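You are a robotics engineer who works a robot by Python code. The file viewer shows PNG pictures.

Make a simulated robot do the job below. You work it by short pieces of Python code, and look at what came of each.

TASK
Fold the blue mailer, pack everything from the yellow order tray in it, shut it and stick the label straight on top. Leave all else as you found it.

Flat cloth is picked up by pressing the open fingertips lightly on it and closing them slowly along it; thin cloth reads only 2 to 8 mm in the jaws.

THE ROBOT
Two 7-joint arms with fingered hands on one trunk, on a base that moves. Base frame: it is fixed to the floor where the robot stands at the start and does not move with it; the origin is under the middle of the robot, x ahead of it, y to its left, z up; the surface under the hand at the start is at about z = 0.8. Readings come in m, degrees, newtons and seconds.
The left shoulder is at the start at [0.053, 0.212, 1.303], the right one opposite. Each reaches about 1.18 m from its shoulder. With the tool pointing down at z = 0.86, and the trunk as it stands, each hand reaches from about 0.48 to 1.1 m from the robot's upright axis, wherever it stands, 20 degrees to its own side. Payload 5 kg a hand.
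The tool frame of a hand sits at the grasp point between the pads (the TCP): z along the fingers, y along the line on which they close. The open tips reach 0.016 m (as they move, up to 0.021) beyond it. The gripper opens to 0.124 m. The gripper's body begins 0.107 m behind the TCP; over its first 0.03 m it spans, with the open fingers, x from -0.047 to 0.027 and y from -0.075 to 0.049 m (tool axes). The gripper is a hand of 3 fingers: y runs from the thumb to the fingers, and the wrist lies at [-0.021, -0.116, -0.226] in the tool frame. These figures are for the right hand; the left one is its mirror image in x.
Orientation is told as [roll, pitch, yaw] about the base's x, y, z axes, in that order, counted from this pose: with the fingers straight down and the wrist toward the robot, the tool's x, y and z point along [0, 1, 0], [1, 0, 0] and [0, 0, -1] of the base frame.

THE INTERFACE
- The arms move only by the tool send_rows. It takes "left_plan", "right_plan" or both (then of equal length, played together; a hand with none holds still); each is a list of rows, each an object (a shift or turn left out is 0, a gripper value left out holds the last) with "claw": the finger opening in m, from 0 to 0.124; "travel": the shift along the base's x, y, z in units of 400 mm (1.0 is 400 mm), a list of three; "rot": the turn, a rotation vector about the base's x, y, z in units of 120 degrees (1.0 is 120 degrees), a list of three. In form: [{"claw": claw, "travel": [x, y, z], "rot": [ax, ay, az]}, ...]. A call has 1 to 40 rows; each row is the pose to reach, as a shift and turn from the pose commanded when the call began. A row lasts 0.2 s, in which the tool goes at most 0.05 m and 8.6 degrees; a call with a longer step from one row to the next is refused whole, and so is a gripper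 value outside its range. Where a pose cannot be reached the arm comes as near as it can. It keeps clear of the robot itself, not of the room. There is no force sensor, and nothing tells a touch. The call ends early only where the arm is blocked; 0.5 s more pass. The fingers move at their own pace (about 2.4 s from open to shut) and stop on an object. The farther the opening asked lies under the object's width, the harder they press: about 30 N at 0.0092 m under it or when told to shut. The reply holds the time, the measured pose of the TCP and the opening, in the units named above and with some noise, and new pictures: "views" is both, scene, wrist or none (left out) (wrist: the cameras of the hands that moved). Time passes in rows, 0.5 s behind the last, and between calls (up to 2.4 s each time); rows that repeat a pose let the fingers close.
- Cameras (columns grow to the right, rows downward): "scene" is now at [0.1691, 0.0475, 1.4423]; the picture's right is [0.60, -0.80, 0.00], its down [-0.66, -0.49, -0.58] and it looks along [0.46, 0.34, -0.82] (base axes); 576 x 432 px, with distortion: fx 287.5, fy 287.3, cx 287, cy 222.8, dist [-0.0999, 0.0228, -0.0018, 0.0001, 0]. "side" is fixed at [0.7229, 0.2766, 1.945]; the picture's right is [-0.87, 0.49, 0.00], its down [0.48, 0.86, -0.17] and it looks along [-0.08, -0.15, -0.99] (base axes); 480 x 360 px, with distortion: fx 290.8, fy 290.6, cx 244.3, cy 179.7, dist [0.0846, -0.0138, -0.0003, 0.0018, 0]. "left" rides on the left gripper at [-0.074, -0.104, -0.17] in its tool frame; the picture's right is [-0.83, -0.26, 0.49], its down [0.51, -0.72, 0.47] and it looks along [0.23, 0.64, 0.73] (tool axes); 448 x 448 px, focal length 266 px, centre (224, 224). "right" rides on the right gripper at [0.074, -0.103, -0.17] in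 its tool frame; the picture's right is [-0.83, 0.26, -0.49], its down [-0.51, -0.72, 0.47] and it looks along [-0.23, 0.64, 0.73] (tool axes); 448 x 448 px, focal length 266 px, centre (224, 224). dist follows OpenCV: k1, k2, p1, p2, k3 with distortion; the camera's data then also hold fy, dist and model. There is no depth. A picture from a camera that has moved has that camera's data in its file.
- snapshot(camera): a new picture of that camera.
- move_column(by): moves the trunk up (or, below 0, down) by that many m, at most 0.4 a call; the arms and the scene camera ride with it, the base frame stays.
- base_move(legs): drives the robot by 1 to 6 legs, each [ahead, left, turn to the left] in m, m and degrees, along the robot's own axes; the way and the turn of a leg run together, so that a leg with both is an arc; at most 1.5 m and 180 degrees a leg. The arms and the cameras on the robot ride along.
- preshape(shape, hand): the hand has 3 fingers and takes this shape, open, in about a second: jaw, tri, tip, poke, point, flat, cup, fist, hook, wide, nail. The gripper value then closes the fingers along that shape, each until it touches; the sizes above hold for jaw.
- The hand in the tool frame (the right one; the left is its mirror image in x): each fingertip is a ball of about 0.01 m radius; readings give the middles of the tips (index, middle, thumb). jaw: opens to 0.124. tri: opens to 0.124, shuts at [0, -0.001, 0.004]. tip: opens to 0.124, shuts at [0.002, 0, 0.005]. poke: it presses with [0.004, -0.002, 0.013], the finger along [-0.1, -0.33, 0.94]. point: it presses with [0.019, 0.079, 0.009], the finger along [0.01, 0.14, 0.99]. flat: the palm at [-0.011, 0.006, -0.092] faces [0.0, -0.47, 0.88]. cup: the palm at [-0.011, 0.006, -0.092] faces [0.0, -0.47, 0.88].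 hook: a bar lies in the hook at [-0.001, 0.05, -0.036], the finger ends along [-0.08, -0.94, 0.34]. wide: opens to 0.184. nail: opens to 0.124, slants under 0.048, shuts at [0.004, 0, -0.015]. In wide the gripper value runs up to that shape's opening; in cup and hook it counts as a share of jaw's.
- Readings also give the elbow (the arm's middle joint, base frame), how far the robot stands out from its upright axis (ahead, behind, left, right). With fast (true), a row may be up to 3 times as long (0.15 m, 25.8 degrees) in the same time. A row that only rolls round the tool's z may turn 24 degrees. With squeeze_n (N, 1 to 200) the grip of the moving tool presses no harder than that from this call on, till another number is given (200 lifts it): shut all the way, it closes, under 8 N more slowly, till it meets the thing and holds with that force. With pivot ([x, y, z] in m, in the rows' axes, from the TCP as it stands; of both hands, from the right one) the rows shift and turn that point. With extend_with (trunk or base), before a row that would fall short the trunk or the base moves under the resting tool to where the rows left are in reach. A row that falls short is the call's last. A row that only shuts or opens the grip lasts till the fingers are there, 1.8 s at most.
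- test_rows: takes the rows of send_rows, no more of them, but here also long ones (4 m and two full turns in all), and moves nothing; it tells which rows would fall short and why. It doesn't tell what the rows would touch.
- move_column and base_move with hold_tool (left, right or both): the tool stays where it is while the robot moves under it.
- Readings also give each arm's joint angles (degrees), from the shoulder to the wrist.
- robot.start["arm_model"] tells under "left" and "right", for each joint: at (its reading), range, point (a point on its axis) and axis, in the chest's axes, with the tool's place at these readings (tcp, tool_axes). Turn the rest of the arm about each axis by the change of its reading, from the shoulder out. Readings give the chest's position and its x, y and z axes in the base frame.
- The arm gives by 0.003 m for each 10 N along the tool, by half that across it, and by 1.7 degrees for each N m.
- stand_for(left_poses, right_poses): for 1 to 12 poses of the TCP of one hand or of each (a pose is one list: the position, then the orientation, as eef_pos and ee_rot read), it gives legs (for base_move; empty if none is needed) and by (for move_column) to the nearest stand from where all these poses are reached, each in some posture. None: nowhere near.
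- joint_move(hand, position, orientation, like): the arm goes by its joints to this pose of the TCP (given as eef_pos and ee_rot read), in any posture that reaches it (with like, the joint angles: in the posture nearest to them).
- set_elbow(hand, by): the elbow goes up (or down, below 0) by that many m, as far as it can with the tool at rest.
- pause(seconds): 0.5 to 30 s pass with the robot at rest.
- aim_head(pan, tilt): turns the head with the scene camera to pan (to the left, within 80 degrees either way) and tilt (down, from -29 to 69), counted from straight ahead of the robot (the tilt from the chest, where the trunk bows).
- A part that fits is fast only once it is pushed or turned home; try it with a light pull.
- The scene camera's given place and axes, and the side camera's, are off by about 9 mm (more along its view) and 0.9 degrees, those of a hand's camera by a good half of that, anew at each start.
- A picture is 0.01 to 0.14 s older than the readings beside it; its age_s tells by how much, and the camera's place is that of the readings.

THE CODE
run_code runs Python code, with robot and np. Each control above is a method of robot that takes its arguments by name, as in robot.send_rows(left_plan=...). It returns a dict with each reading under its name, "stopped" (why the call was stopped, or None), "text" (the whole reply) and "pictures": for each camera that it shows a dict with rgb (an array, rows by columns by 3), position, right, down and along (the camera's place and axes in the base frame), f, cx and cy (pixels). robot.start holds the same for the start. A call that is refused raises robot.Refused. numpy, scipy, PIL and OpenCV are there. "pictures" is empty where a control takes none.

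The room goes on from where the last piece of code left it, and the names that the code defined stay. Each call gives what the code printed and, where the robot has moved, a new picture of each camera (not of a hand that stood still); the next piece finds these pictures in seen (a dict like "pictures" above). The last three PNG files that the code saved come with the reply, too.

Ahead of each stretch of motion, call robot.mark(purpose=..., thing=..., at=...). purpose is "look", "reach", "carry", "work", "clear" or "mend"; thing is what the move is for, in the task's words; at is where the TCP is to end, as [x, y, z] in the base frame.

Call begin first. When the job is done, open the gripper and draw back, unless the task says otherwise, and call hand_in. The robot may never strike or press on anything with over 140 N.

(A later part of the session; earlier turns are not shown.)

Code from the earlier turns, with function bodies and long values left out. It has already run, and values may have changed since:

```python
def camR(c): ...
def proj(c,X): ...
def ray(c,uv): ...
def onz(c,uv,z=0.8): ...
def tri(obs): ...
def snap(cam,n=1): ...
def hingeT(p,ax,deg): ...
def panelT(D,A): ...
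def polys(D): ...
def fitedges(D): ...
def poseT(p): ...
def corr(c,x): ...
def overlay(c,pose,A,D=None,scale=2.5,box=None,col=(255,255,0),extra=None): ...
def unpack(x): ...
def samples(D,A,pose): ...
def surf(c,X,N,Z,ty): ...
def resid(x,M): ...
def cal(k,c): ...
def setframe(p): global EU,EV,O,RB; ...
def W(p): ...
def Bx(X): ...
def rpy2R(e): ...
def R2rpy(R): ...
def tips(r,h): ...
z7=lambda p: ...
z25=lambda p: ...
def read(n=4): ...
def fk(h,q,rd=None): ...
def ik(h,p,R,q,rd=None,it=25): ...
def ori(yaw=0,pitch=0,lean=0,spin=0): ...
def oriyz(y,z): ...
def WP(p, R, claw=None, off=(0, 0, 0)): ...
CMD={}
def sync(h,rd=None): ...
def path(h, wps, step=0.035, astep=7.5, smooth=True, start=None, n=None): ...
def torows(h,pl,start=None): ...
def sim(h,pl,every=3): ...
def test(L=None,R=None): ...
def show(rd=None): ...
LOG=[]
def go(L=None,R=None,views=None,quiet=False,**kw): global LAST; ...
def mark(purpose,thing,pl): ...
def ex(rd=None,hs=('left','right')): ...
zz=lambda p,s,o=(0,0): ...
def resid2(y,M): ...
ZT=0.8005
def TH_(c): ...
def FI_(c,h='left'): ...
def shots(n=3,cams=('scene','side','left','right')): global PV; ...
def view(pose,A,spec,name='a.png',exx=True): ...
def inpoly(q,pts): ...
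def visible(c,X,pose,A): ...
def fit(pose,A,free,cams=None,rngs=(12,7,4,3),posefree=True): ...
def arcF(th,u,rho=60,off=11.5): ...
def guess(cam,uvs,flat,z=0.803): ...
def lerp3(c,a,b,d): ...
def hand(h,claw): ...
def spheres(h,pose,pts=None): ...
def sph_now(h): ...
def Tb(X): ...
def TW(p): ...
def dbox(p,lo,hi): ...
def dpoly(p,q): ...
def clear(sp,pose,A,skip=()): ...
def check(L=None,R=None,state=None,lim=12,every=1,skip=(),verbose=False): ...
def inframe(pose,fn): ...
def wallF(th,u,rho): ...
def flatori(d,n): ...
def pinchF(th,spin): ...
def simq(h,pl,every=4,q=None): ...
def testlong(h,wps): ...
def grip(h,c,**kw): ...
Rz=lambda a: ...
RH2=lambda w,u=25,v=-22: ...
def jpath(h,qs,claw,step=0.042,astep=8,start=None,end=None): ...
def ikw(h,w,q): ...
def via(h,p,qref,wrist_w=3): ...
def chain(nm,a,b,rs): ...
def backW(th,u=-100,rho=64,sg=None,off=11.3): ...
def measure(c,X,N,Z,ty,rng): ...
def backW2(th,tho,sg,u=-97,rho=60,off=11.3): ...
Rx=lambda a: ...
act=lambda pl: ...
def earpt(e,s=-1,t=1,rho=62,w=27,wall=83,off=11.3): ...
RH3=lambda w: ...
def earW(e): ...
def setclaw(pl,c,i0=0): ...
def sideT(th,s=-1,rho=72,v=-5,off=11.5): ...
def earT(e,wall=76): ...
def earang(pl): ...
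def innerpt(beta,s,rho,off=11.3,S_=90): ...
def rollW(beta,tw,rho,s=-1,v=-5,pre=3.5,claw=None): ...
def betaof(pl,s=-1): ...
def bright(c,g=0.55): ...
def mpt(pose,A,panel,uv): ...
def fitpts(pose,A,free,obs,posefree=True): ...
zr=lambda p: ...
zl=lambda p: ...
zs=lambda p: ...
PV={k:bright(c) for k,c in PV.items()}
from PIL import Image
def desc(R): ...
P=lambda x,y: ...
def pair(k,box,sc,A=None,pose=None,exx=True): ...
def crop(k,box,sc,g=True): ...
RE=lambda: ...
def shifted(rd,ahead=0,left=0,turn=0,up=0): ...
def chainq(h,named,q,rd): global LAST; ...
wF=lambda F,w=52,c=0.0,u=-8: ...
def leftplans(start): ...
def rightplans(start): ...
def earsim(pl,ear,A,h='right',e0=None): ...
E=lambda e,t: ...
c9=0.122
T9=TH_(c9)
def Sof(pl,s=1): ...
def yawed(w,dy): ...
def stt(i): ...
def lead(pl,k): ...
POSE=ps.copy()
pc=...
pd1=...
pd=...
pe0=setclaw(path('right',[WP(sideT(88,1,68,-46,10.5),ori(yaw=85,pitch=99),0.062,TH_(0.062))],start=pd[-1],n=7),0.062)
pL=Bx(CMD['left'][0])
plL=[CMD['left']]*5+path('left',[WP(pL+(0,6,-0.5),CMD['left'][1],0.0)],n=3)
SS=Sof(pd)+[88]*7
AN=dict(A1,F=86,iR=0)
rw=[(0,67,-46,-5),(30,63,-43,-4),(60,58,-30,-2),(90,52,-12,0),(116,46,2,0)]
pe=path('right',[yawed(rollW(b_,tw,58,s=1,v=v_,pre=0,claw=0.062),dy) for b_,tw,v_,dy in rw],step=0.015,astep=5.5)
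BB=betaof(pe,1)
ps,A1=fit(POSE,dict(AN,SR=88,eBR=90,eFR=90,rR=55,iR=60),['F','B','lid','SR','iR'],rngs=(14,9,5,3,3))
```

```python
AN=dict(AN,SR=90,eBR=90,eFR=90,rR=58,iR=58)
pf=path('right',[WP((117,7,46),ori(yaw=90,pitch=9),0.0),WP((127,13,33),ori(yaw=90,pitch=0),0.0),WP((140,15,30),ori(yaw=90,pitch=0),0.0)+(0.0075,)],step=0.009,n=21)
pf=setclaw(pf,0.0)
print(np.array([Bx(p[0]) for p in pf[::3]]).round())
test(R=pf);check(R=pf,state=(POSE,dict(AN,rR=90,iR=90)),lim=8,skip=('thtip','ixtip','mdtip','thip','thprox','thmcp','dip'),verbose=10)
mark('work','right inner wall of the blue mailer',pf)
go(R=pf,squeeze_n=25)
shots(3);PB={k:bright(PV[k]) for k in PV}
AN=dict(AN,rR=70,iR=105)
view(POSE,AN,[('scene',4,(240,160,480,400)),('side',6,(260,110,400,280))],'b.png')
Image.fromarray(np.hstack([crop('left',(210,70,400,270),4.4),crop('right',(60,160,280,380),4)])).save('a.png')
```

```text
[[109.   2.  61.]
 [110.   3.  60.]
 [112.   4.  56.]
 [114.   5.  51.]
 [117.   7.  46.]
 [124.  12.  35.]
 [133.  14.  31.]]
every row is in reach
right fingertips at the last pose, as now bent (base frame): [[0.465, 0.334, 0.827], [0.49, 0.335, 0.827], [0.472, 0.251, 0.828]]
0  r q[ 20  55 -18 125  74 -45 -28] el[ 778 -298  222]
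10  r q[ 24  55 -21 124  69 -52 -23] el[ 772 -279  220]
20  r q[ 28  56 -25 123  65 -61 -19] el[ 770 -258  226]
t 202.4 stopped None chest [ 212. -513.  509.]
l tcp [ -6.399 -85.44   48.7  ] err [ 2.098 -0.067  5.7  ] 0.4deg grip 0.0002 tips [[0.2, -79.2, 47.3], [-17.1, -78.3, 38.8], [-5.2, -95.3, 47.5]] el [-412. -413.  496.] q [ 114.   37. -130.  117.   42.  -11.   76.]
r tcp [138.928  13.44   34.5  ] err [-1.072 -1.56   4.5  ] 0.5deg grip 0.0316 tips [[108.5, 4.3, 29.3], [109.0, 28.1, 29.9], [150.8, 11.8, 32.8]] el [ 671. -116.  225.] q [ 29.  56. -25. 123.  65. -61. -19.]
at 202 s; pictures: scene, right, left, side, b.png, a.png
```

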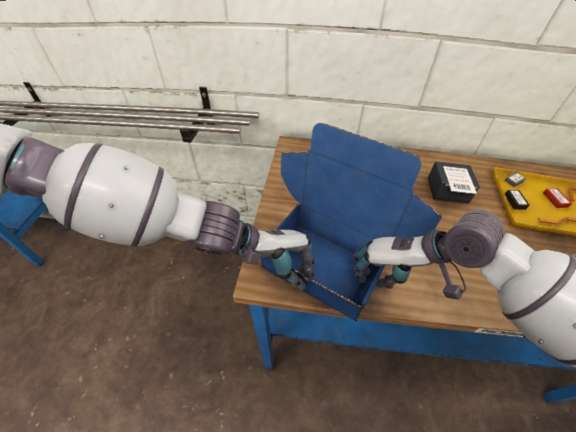

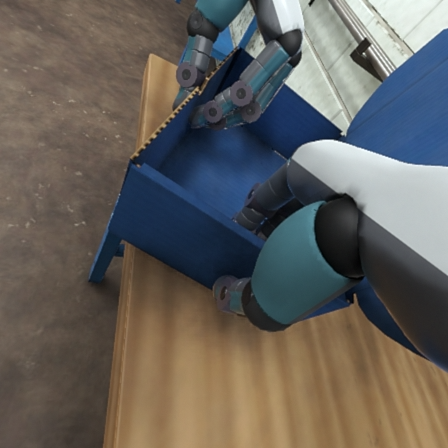

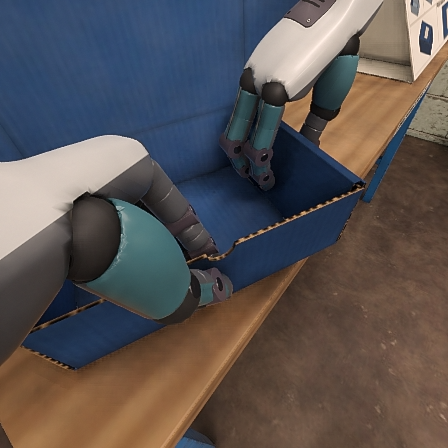

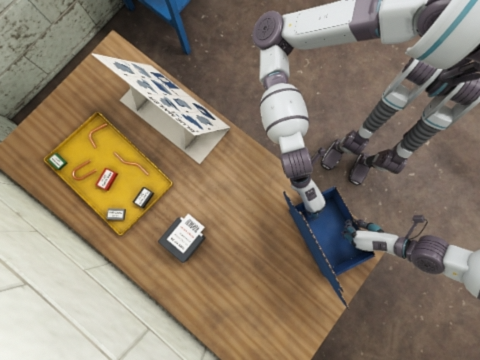

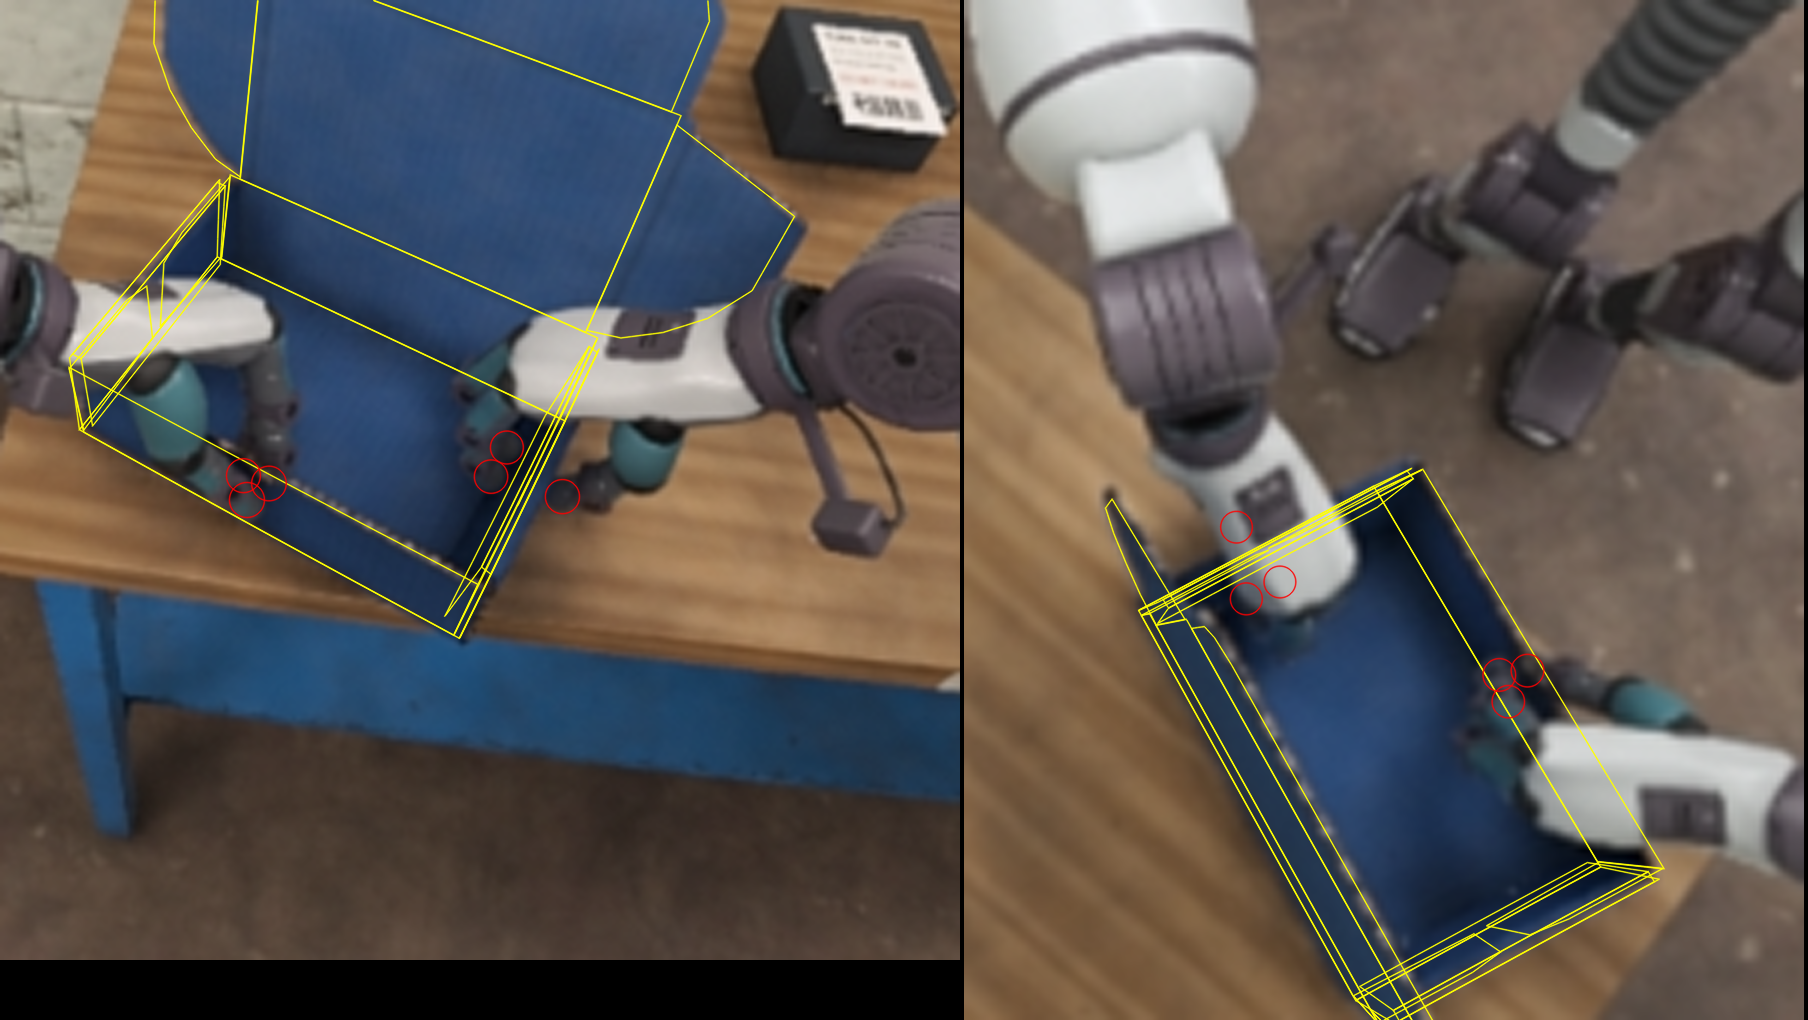

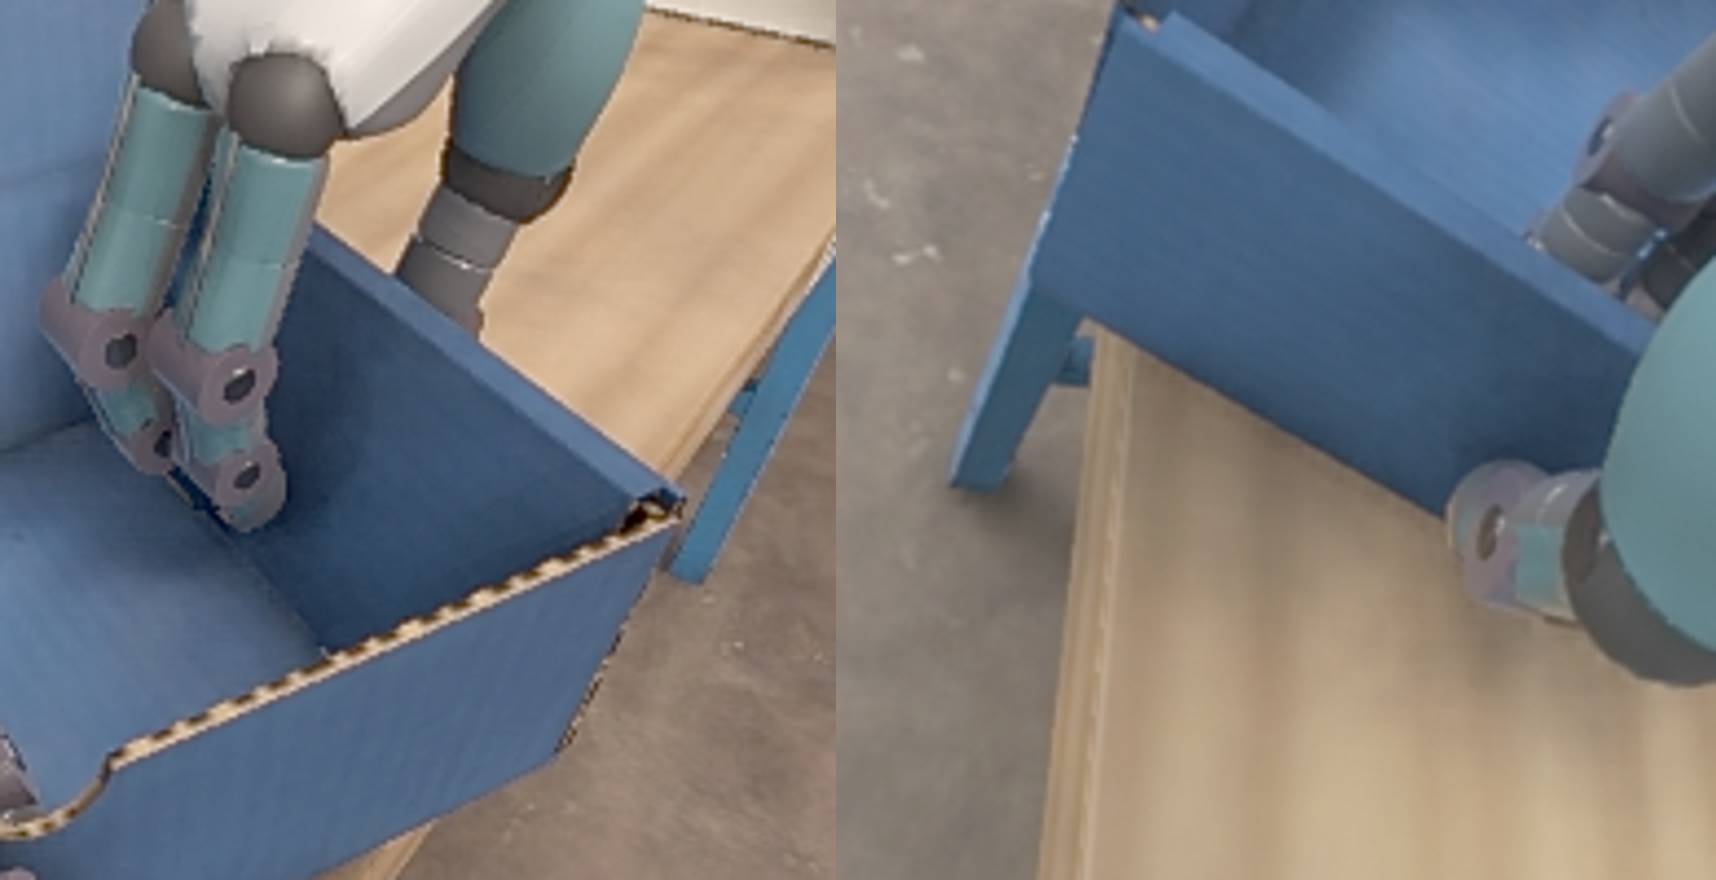

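```python
for rd in LOG[-16:]:
    if rd['right_gripper_width']<0.001: print(rd['t'],np.round(np.array(rd['right_fingertips'])*1000,1).tolist())
pa=zz((640,500),4.4,(210,70));pb=zz((1172-836,12),4,(60,160))
X=tri([(PV['left'],pa),(PV['right'],pb)]);print('inner top',Bx(X[0]),X[1])
pa=zz((684,497),4.4,(210,70));pb=zz((1120-836,12),4,(60,160))
X=tri([(PV['left'],pa),(PV['right'],pb)]);print('outer top',Bx(X[0]),X[1])
print('outer bottom',Bx(onz(PV['right'],[zz((1031-836,285),4,(60,160)),zz((1447-836,518),4,(60,160))],ZT)))
TL=np.array([[-8,6.5,5],[16,1.5,5],[0,-5,3.]])
for yaw,pit,ln in((-95,20,0),(-80,20,0),(-66,18,4)):
    R=Rx(ln)@ori(yaw=yaw,pitch=pit);print(yaw,(TL@(RB.T@R).T).round(1).tolist())
    pl=path('left',[WP((-8,-88,85),CMD['left'][1],0.025),WP((10,-85,118),Rz(-10)@CMD['left'][1],0.025),WP((120,-52,108),R,0.0)],astep=8.3)
    test(L=pl);check(L=pl,state=(POSE,AN),lim=8,skip=('thtip','ixtip','mdtip','thip','thprox','thmcp','dip'),verbose=20,every=3)
```

```text
151.4 [[6.5, 6.3, 5.0], [-14.9, 1.7, 2.5], [-1.0, -5.5, 2.3]]
152.6 [[7.6, 6.1, 5.2], [-15.3, 3.1, 2.9], [-0.5, -8.1, 2.6]]
153.3 [[7.6, 6.1, 5.2], [-15.3, 3.1, 2.9], [-0.5, -8.1, 2.6]]
155.5 [[7.4, 8.5, 6.0], [-14.4, -0.6, 2.5], [0.2, -7.3, 3.3]]
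161.5 [[9.4, 8.0, 6.5], [-14.3, -0.1, 1.6], [0.9, -1.0, 0.7]]
166.8 [[9.4, 8.0, 6.5], [-14.3, -0.1, 1.6], [0.9, -1.0, 0.7]]
170.5 [[9.4, 8.0, 6.5], [-14.3, -0.1, 1.6], [0.9, -1.0, 0.7]]
175.0 [[9.4, 8.0, 6.5], [-14.3, -0.1, 1.6], [0.9, -1.0, 0.7]]
181.3 [[9.4, 8.0, 6.5], [-14.3, -0.1, 1.6], [0.9, -1.0, 0.7]]
inner top [131.336 -85.094  82.682] [1.0202406292151405, 1.416588775832205]
outer top [137.656 -89.923  83.763] [0.29560694420187755, 0.4236095323891127]
outer bottom [[136.683 -87.13    0.   ]
 [137.76   13.824   0.   ]]
-95 [[7.1, -8.7, -2.5], [4.5, 15.7, -4.2], [-3.7, 0.3, -4.5]]
every row is in reach
left fingertips at the last pose, as now bent (base frame): [[0.401, 0.307, 0.907], [0.421, 0.308, 0.907], [0.405, 0.324, 0.902]]
0  l q[ 115   37 -131  118   43  -11   77] el[-344 -100  509]
9  HANDS mdpip-palm 12
12  l q[ 128    7 -141  101   21   38   49] el[-124    2  614] HANDS mdpip-palm 13
-80 [[9.1, -6.5, -2.5], [0.3, 16.3, -4.2], [-3.6, -0.6, -4.5]]
every row is in reach
left fingertips at the last pose, as now bent (base frame): [[0.403, 0.306, 0.907], [0.422, 0.313, 0.907], [0.402, 0.324, 0.902]]
0  l q[ 115   37 -131  118   43  -11   77] el[-344 -100  508]
9  HANDS mdpip-palm 10
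11  l q[ 125   14 -137  108   27   23   49] el[-180  -10  595] HANDS mdpip-palm 6
-66 [[10.3, -4.0, -3.0], [-3.8, 16.1, -3.2], [-3.5, -1.2, -4.5]]
every row is in reach
left fingertips at the last pose, as now bent (base frame): [[0.405, 0.306, 0.907], [0.423, 0.317, 0.908], [0.401, 0.323, 0.902]]
0  l q[ 115   37 -131  118   43  -11   77] el[-344 -100  510]
6  HANDS mddip-ixmcp 28
9  l q[ 118   23 -128  117   26    1   48] el[-250  -34  536] HANDS mdpip-palm 4
at 202 s; pictures: scene, side
```

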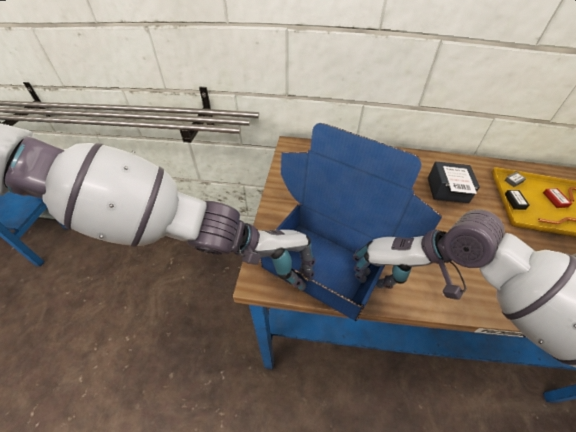

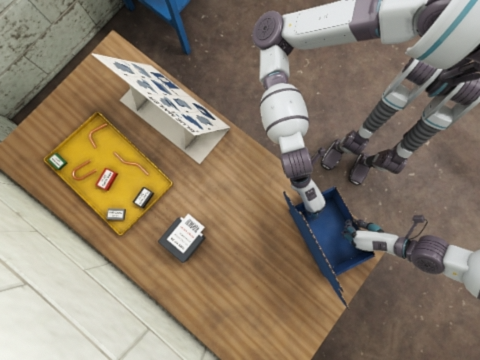

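```python
pf=path('right',[WP((144,14,29),ori(yaw=90,pitch=0),0.0)],n=12)
mark('work','right inner wall of the blue mailer',pf)
go(R=pf)
shots(3);PB={k:bright(PV[k]) for k in PV}
Image.fromarray(np.hstack([crop('left',(210,70,400,270),4.4),crop('right',(60,130,280,350),4)])).save('a.png')
Image.fromarray(np.hstack([crop('left',(320,150,380,210),14),crop('right',(115,135,175,195),14)])).save('b.png')
```

```text
t 204.9 stopped None chest [ 212. -513.  509.]
l tcp [ -5.897 -85.528  48.7  ] err [ 2.6   -0.154  5.7  ] 0.5deg grip 0.0002 tips [[0.7, -79.3, 47.3], [-17.6, -76.9, 38.4], [-6.3, -95.7, 46.4]] el [-412. -416.  498.] q [ 114.   37. -130.  117.   42.  -11.   76.]
r tcp [141.032  13.291  34.4  ] err [-2.968 -0.709  5.4  ] 0.9deg grip 0.0276 tips [[113.3, 5.3, 29.9], [114.0, 27.8, 30.7], [149.6, 12.3, 34.4]] el [ 672. -120.  229.] q [ 28.  56. -25. 123.  66. -60. -19.]
at 205 s; pictures: scene, right, side, a.png, b.png
```

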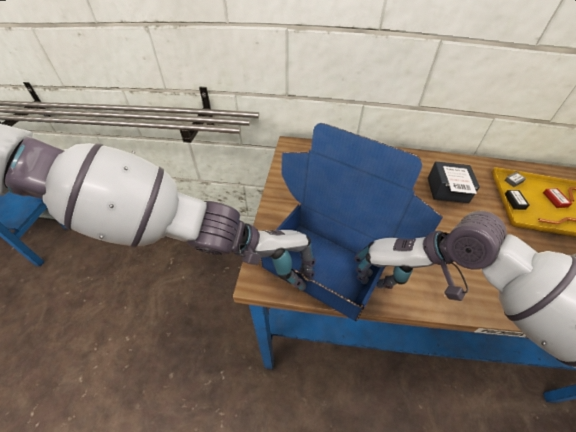

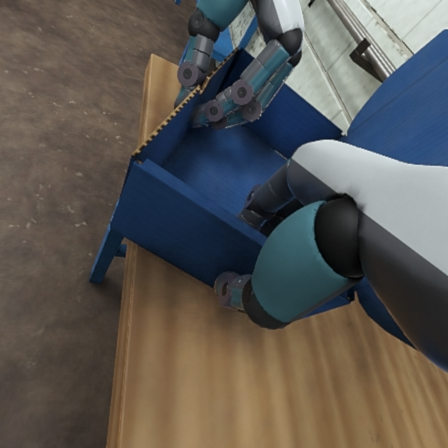

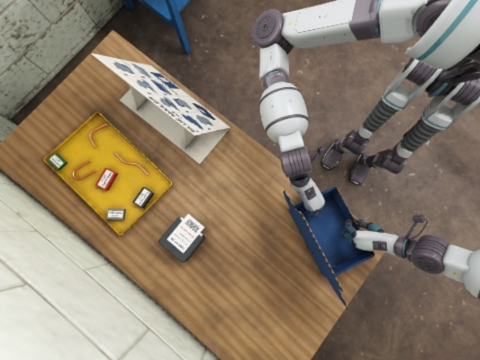

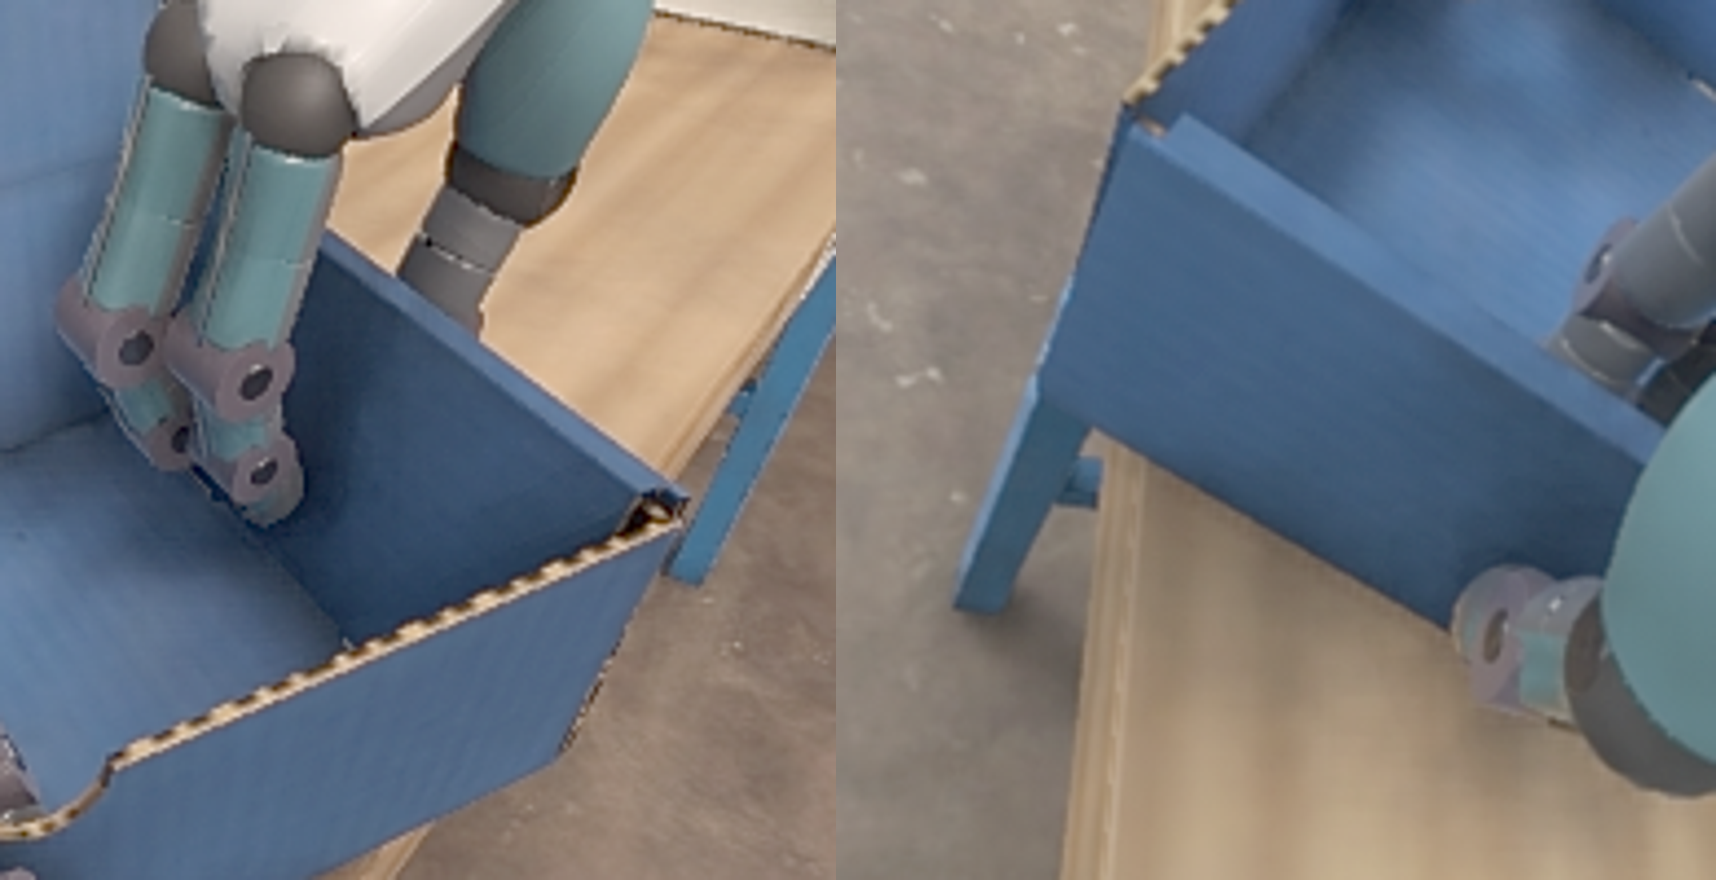

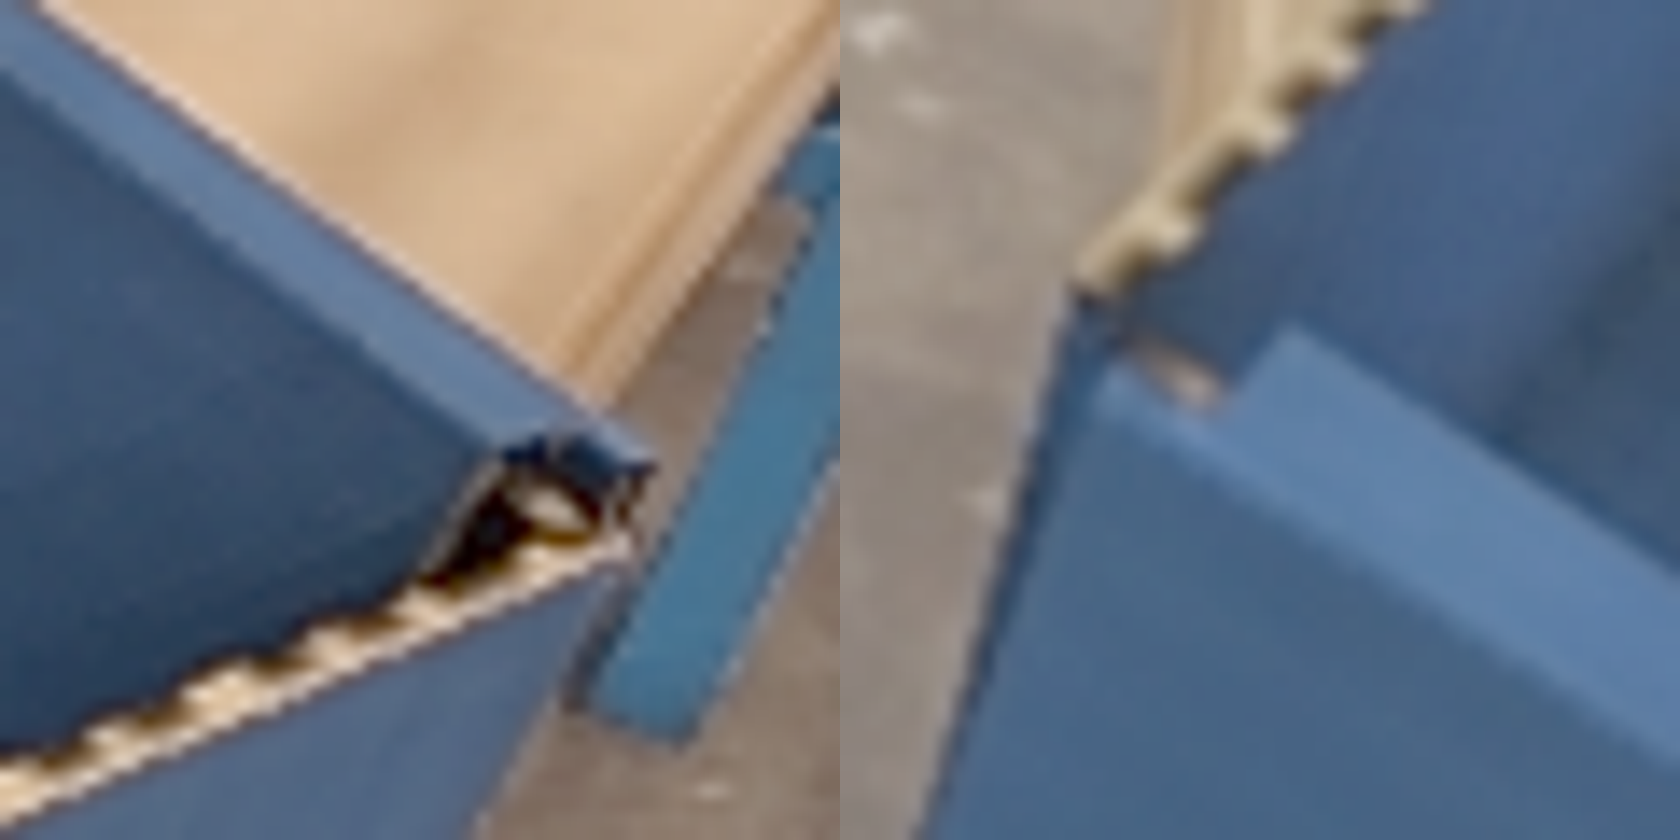

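```python
Rq=ori(yaw=-95,pitch=20);RL=CMD['left'][1]
plL=path('left',[WP((-7,-85.5,50),RL,0.028)+(0.004,),WP((-12,-86,88),RL,0.028),WP((5,-82,120),Rz(-14)@RL,0.02),WP((75,-64,120),ori(yaw=-70,pitch=20,lean=-5),0.0),WP((118,-57,109),Rq,0.0)],astep=8.3)
plL=lead(plL,1)
plR=path('right',[WP((141,13.5,35),ori(yaw=90,pitch=0),0.0)],n=2)
print(len(plL),[round(p[2],3) for p in plL])
test(L=plL,R=plR);check(L=plL,R=plR,state=(POSE,AN),lim=6,skip=('thtip','ixtip','mdtip','thip','thprox','thmcp','dip'),verbose=20)
mark('reach','top of the right inner wall',plL)
go(L=plL,R=plR,squeeze_n=200)
shots(3);PB={k:bright(PV[k]) for k in PV}
Image.fromarray(np.hstack([crop('left',(130,210,350,430),4),crop('right',(60,100,280,320),4)])).save('a.png')
```

```text
15 [np.float64(0.02), np.float64(0.028), np.float64(0.028), np.float64(0.023), np.float64(0.019), np.float64(0.016), np.float64(0.012), np.float64(0.009), np.float64(0.006), np.float64(0.003), np.float64(0.0), np.float64(0.0), np.float64(0.0), np.float64(0.0), np.float64(0.0)]
every row is in reach
left fingertips at the last pose, as now bent (base frame): [[0.396, 0.31, 0.908], [0.416, 0.31, 0.909], [0.401, 0.326, 0.903]]
right fingertips at the last pose, as now bent (base frame): [[0.464, 0.319, 0.832], [0.487, 0.319, 0.833], [0.471, 0.283, 0.837]]
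0  l q[ 113   37 -130  117   42  -11   77] el[-342  -98  497] r q[ 28  56 -25 123  65 -61 -19] el[ 773 -259  230] r:ixmid-iR 6
10  HANDS mdpip-palm 26
11  HANDS mdpip-palm 20
12  HANDS mdpip-palm 16
13  HANDS mdmid-palm 17
14  l q[ 126    9 -139  102   16   37   53] el[-142    0  604] r q[ 29  56 -25 124  65 -61 -19] el[ 773 -257  230] HANDS mdpip-palm 16
t 209.0 stopped None chest [ 212. -512.  508.]
l tcp [119.532 -56.555 109.   ] err [1.532 0.445 0.   ] 0.3deg grip 0.0002 tips [[127.6, -63.3, 106.3], [125.3, -42.4, 106.9], [115.1, -53.9, 104.5]] el [-287. -250.  589.] q [ 125.   12. -136.  102.   10.   36.   58.]
r tcp [142.205  14.42   35.7  ] err [1.205 0.92  0.7  ] 0.2deg grip 0.0139 tips [[124.6, 5.7, 31.6], [124.7, 29.0, 32.1], [148.1, 13.4, 34.3]] el [ 674. -118.  229.] q [ 29.  56. -25. 124.  65. -61. -19.]
at 209 s; pictures: scene, right, left, side, a.png
```

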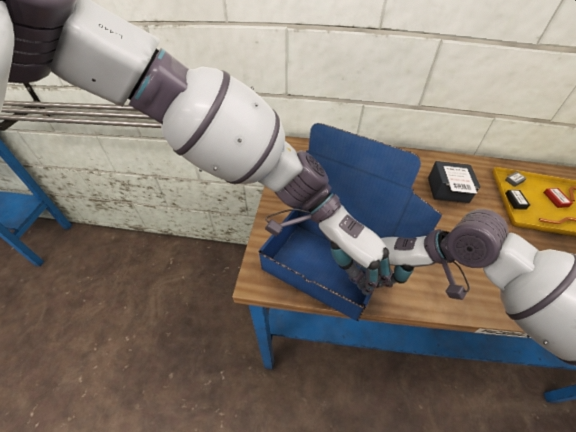

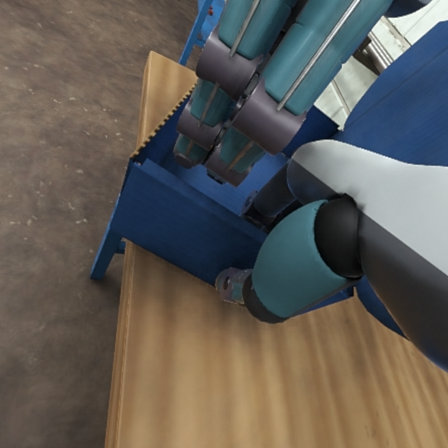

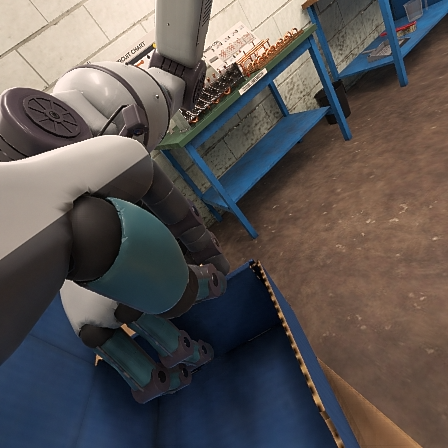

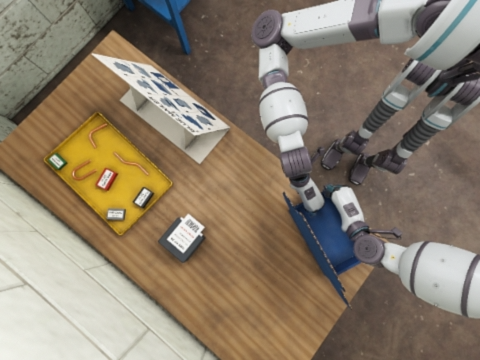

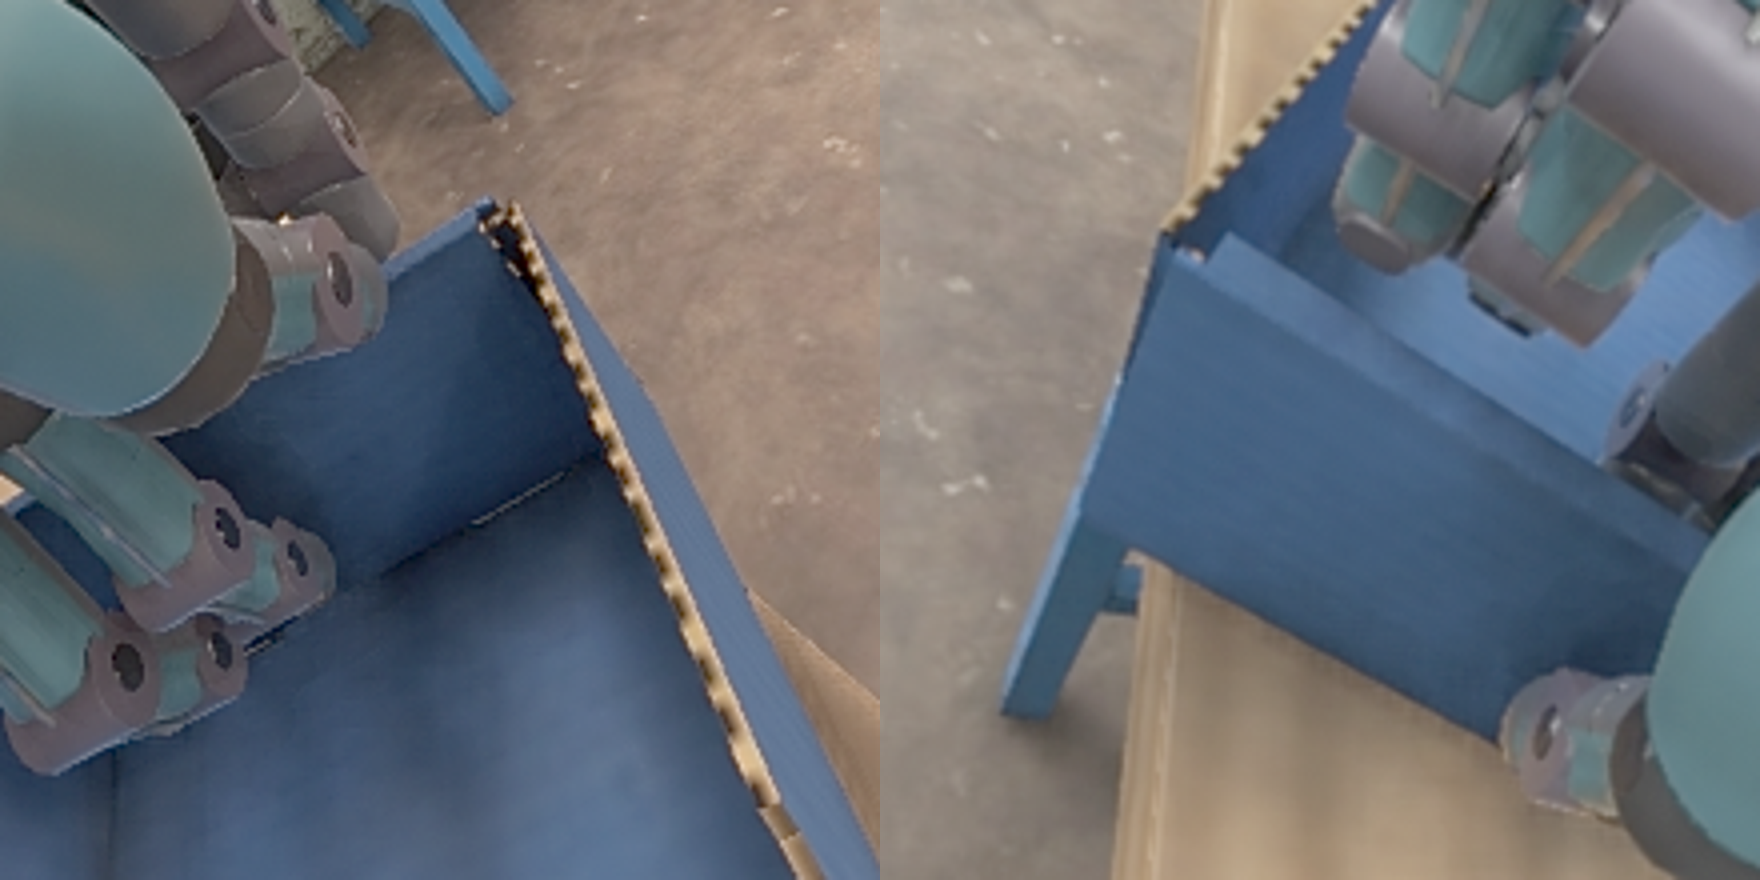

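```python
pa=zz((480,222),4,(130,210));pb=zz((1228-880,232),4,(60,100))
X=tri([(PV['left'],pa),(PV['right'],pb)]);print('inner top',Bx(X[0]),X[1])
pa=zz((492,197),4,(130,210));pb=zz((1172-880,252),4,(60,100))
X=tri([(PV['left'],pa),(PV['right'],pb)]);print('outer top',Bx(X[0]),X[1])
print('outer bottom',Bx(onz(PV['right'],[zz((1082-880,512),4,(60,100)),zz((1500-880,745),4,(60,100))],ZT)))
print('tab',Bx(onz(PV['left'],[zz((477,523),4,(130,210)),zz((563,476),4,(130,210))],ZT+.0027)))
Image.fromarray(crop('left',(180,250,300,390),8)).save('a.png')
```

```text
inner top [132.357 -84.709  85.833] [0.9115939291347549, 1.3635675265500442]
outer top [139.946 -89.032  83.81 ] [0.4705355398580472, 0.7567507968696326]
outer bottom [[137.469 -87.542   0.   ]
 [138.486  15.351   0.   ]]
tab [[133.098 -34.209   2.7  ]
 [132.612 -60.074   2.7  ]]
at 209 s; pictures: a.png
```

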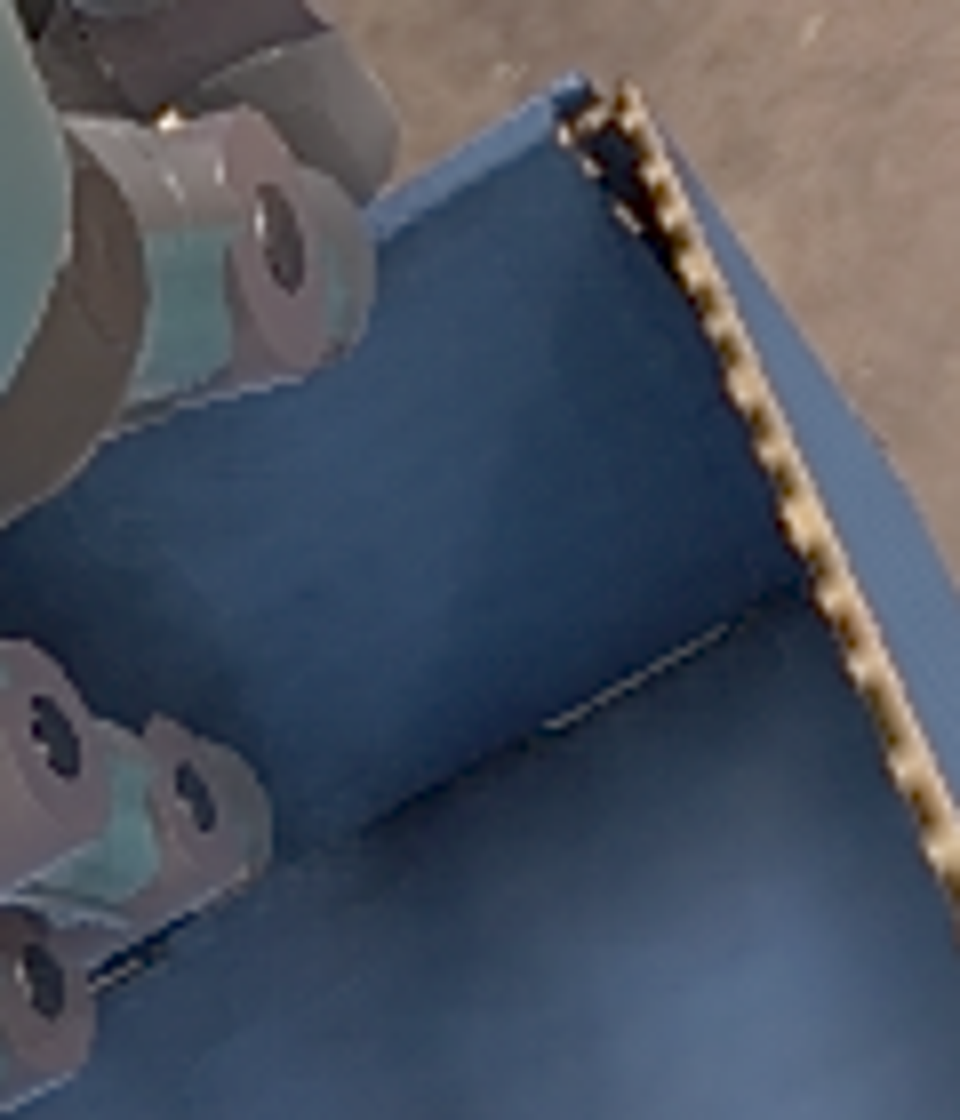

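```python
p0=Bx(CMD['left'][0])
plL=path('left',[WP(p0+(5,0,-8),Rq,0.0)+(0.006,),WP(p0+(5,0,-22),Rq,0.0)+(0.005,)]);plL+=[plL[-1]]
mark('work','right inner wall: press its tabs into the slots',plL)
go(R=path('right',[WP((141,13.5,33),ori(yaw=90),0.0)],n=1),squeeze_n=10,quiet=True)
go(L=plL)
shots(3);PB={k:bright(PV[k]) for k in PV}
Image.fromarray(np.hstack([crop('left',(180,240,300,380),7),crop('right',(80,110,220,250),7)])).save('a.png')
```

```text
t 211.3 stopped None chest [ 214. -514.  509.]
l tcp [125.326 -56.213  95.3  ] err [2.326 0.787 8.3  ] 0.9deg grip 0.0002 tips [[133.6, -64.9, 93.3], [131.6, -42.0, 93.3], [120.7, -55.3, 91.5]] el [-295. -259.  552.] q [ 120.   13. -132.  101.    2.   36.   63.]
r tcp [142.295  14.823  34.3  ] err [1.295 1.323 1.3  ] 0.2deg grip 0.0131 tips [[125.6, 5.6, 29.1], [124.9, 30.7, 31.4], [152.0, 13.9, 32.3]] el [ 673. -115.  226.] q [ 29.  56. -25. 124.  65. -61. -19.]
at 211 s; pictures: scene, left, side, a.png
```

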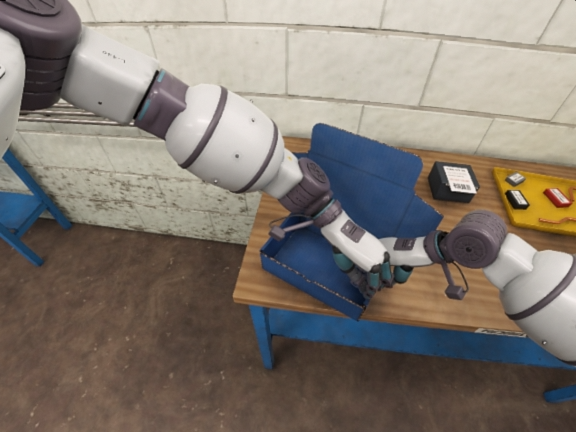

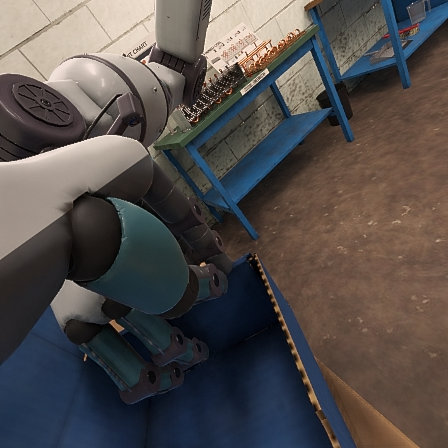

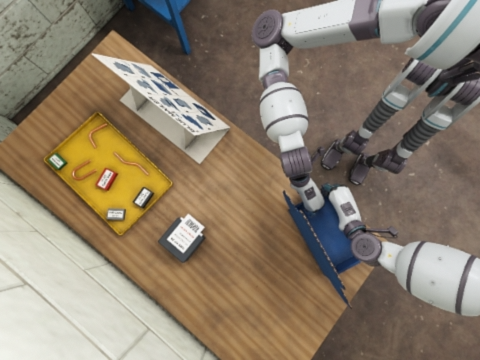

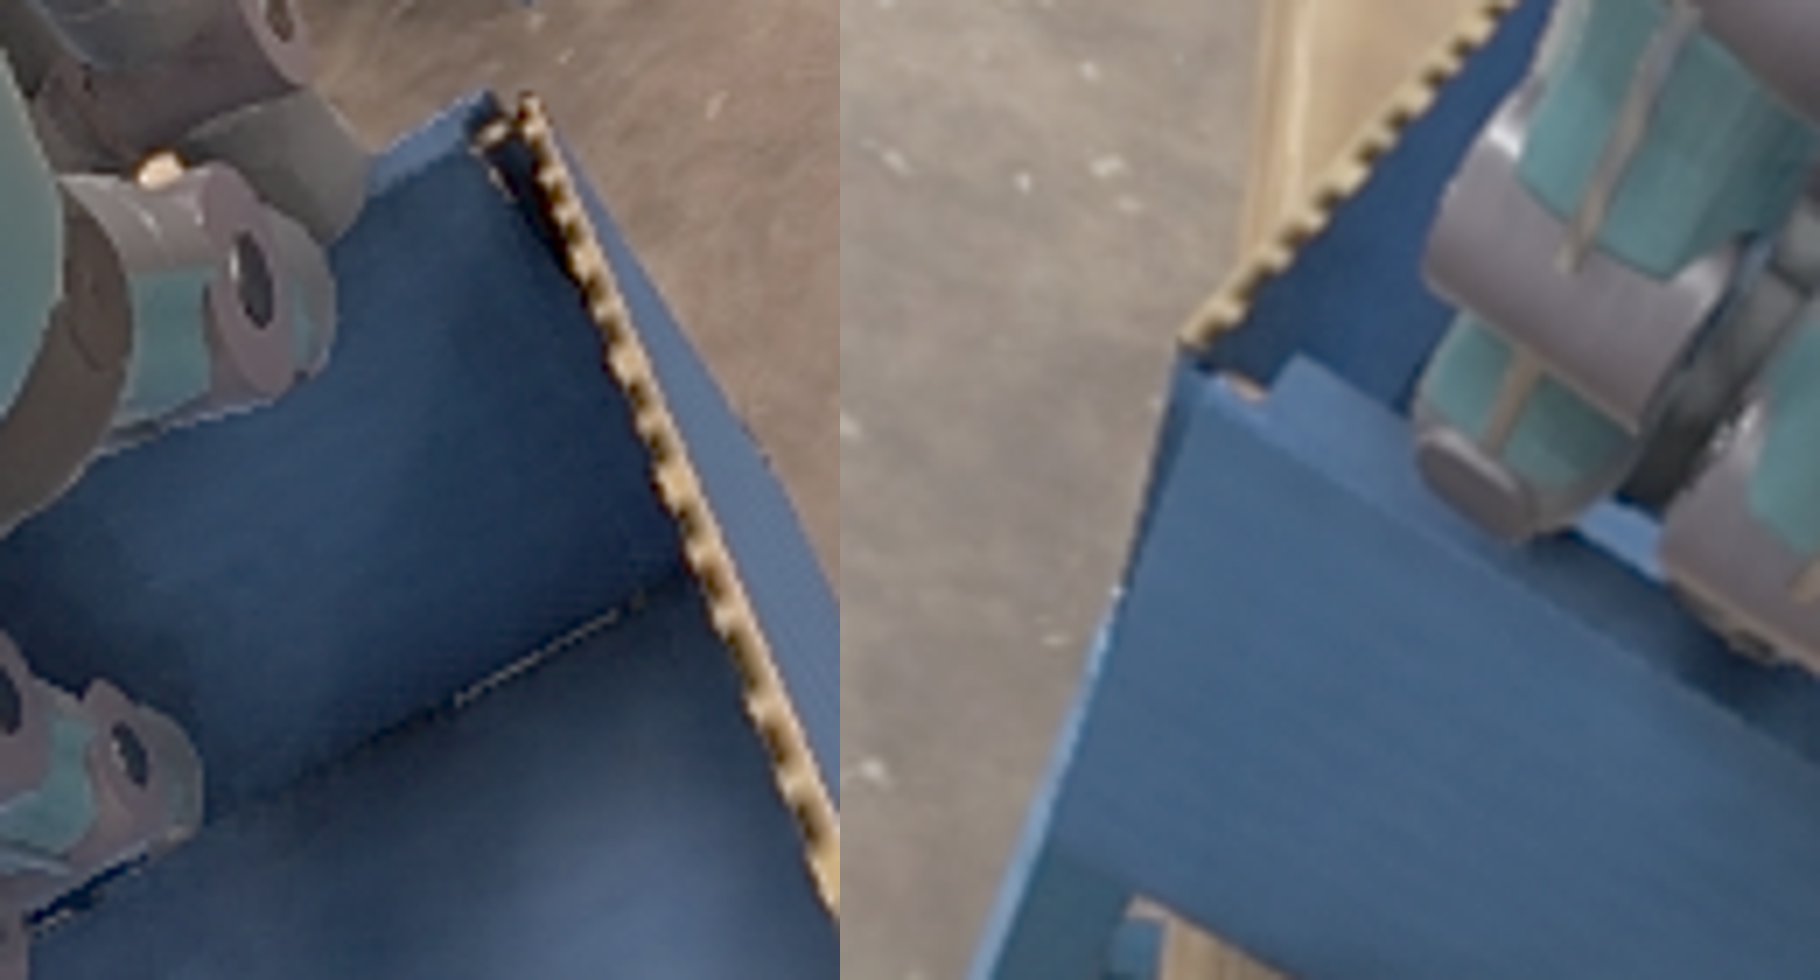

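```python
S8=cal('side',snap('side',12));C8=cal('scene',snap('scene',6))
def orthoT(c,u0,u1,v0,v1,w,s=3):
    import cv2
    U,V=np.meshgrid(np.arange(u0,u1,1/s),np.arange(v1,v0,-1/s));X=TW(np.c_[U.ravel(),V.ravel(),np.full(U.size,w)])
    uv=proj(c,X).reshape(*U.shape,2).astype(np.float32)
    im=cv2.remap(np.clip(c['rgb'],0,255).astype(np.uint8),uv[...,0],uv[...,1],cv2.INTER_CUBIC)
    from PIL import ImageDraw
    I=Image.fromarray(im);d=ImageDraw.Draw(I)
    for u in range(int(np.ceil(u0/50)*50),int(u1),50):
        d.text(((u-u0)*s+2,2),str(u),fill=(0,0,255))
        for v in range(int(np.ceil(v0/50)*50),int(v1),50):
            x,y=(u-u0)*s,(v1-v)*s;d.line([x-4,y,x+4,y],fill=(0,0,255));d.line([x,y-4,x,y+4],fill=(0,0,255));d.text((2,y+2),str(v),fill=(0,0,255))
    return I
orthoT(S8,740,1270,280,650,8).save('a.png')
orthoT(C8,740,1270,280,650,8).save('b.png')
print(Tb(S8['position']),Tb(C8['position']))
```

```text
[ 445.709  302.527 1128.141] [ 173.392 -287.143  638.602]
at 211 s; pictures: a.png, b.png
```

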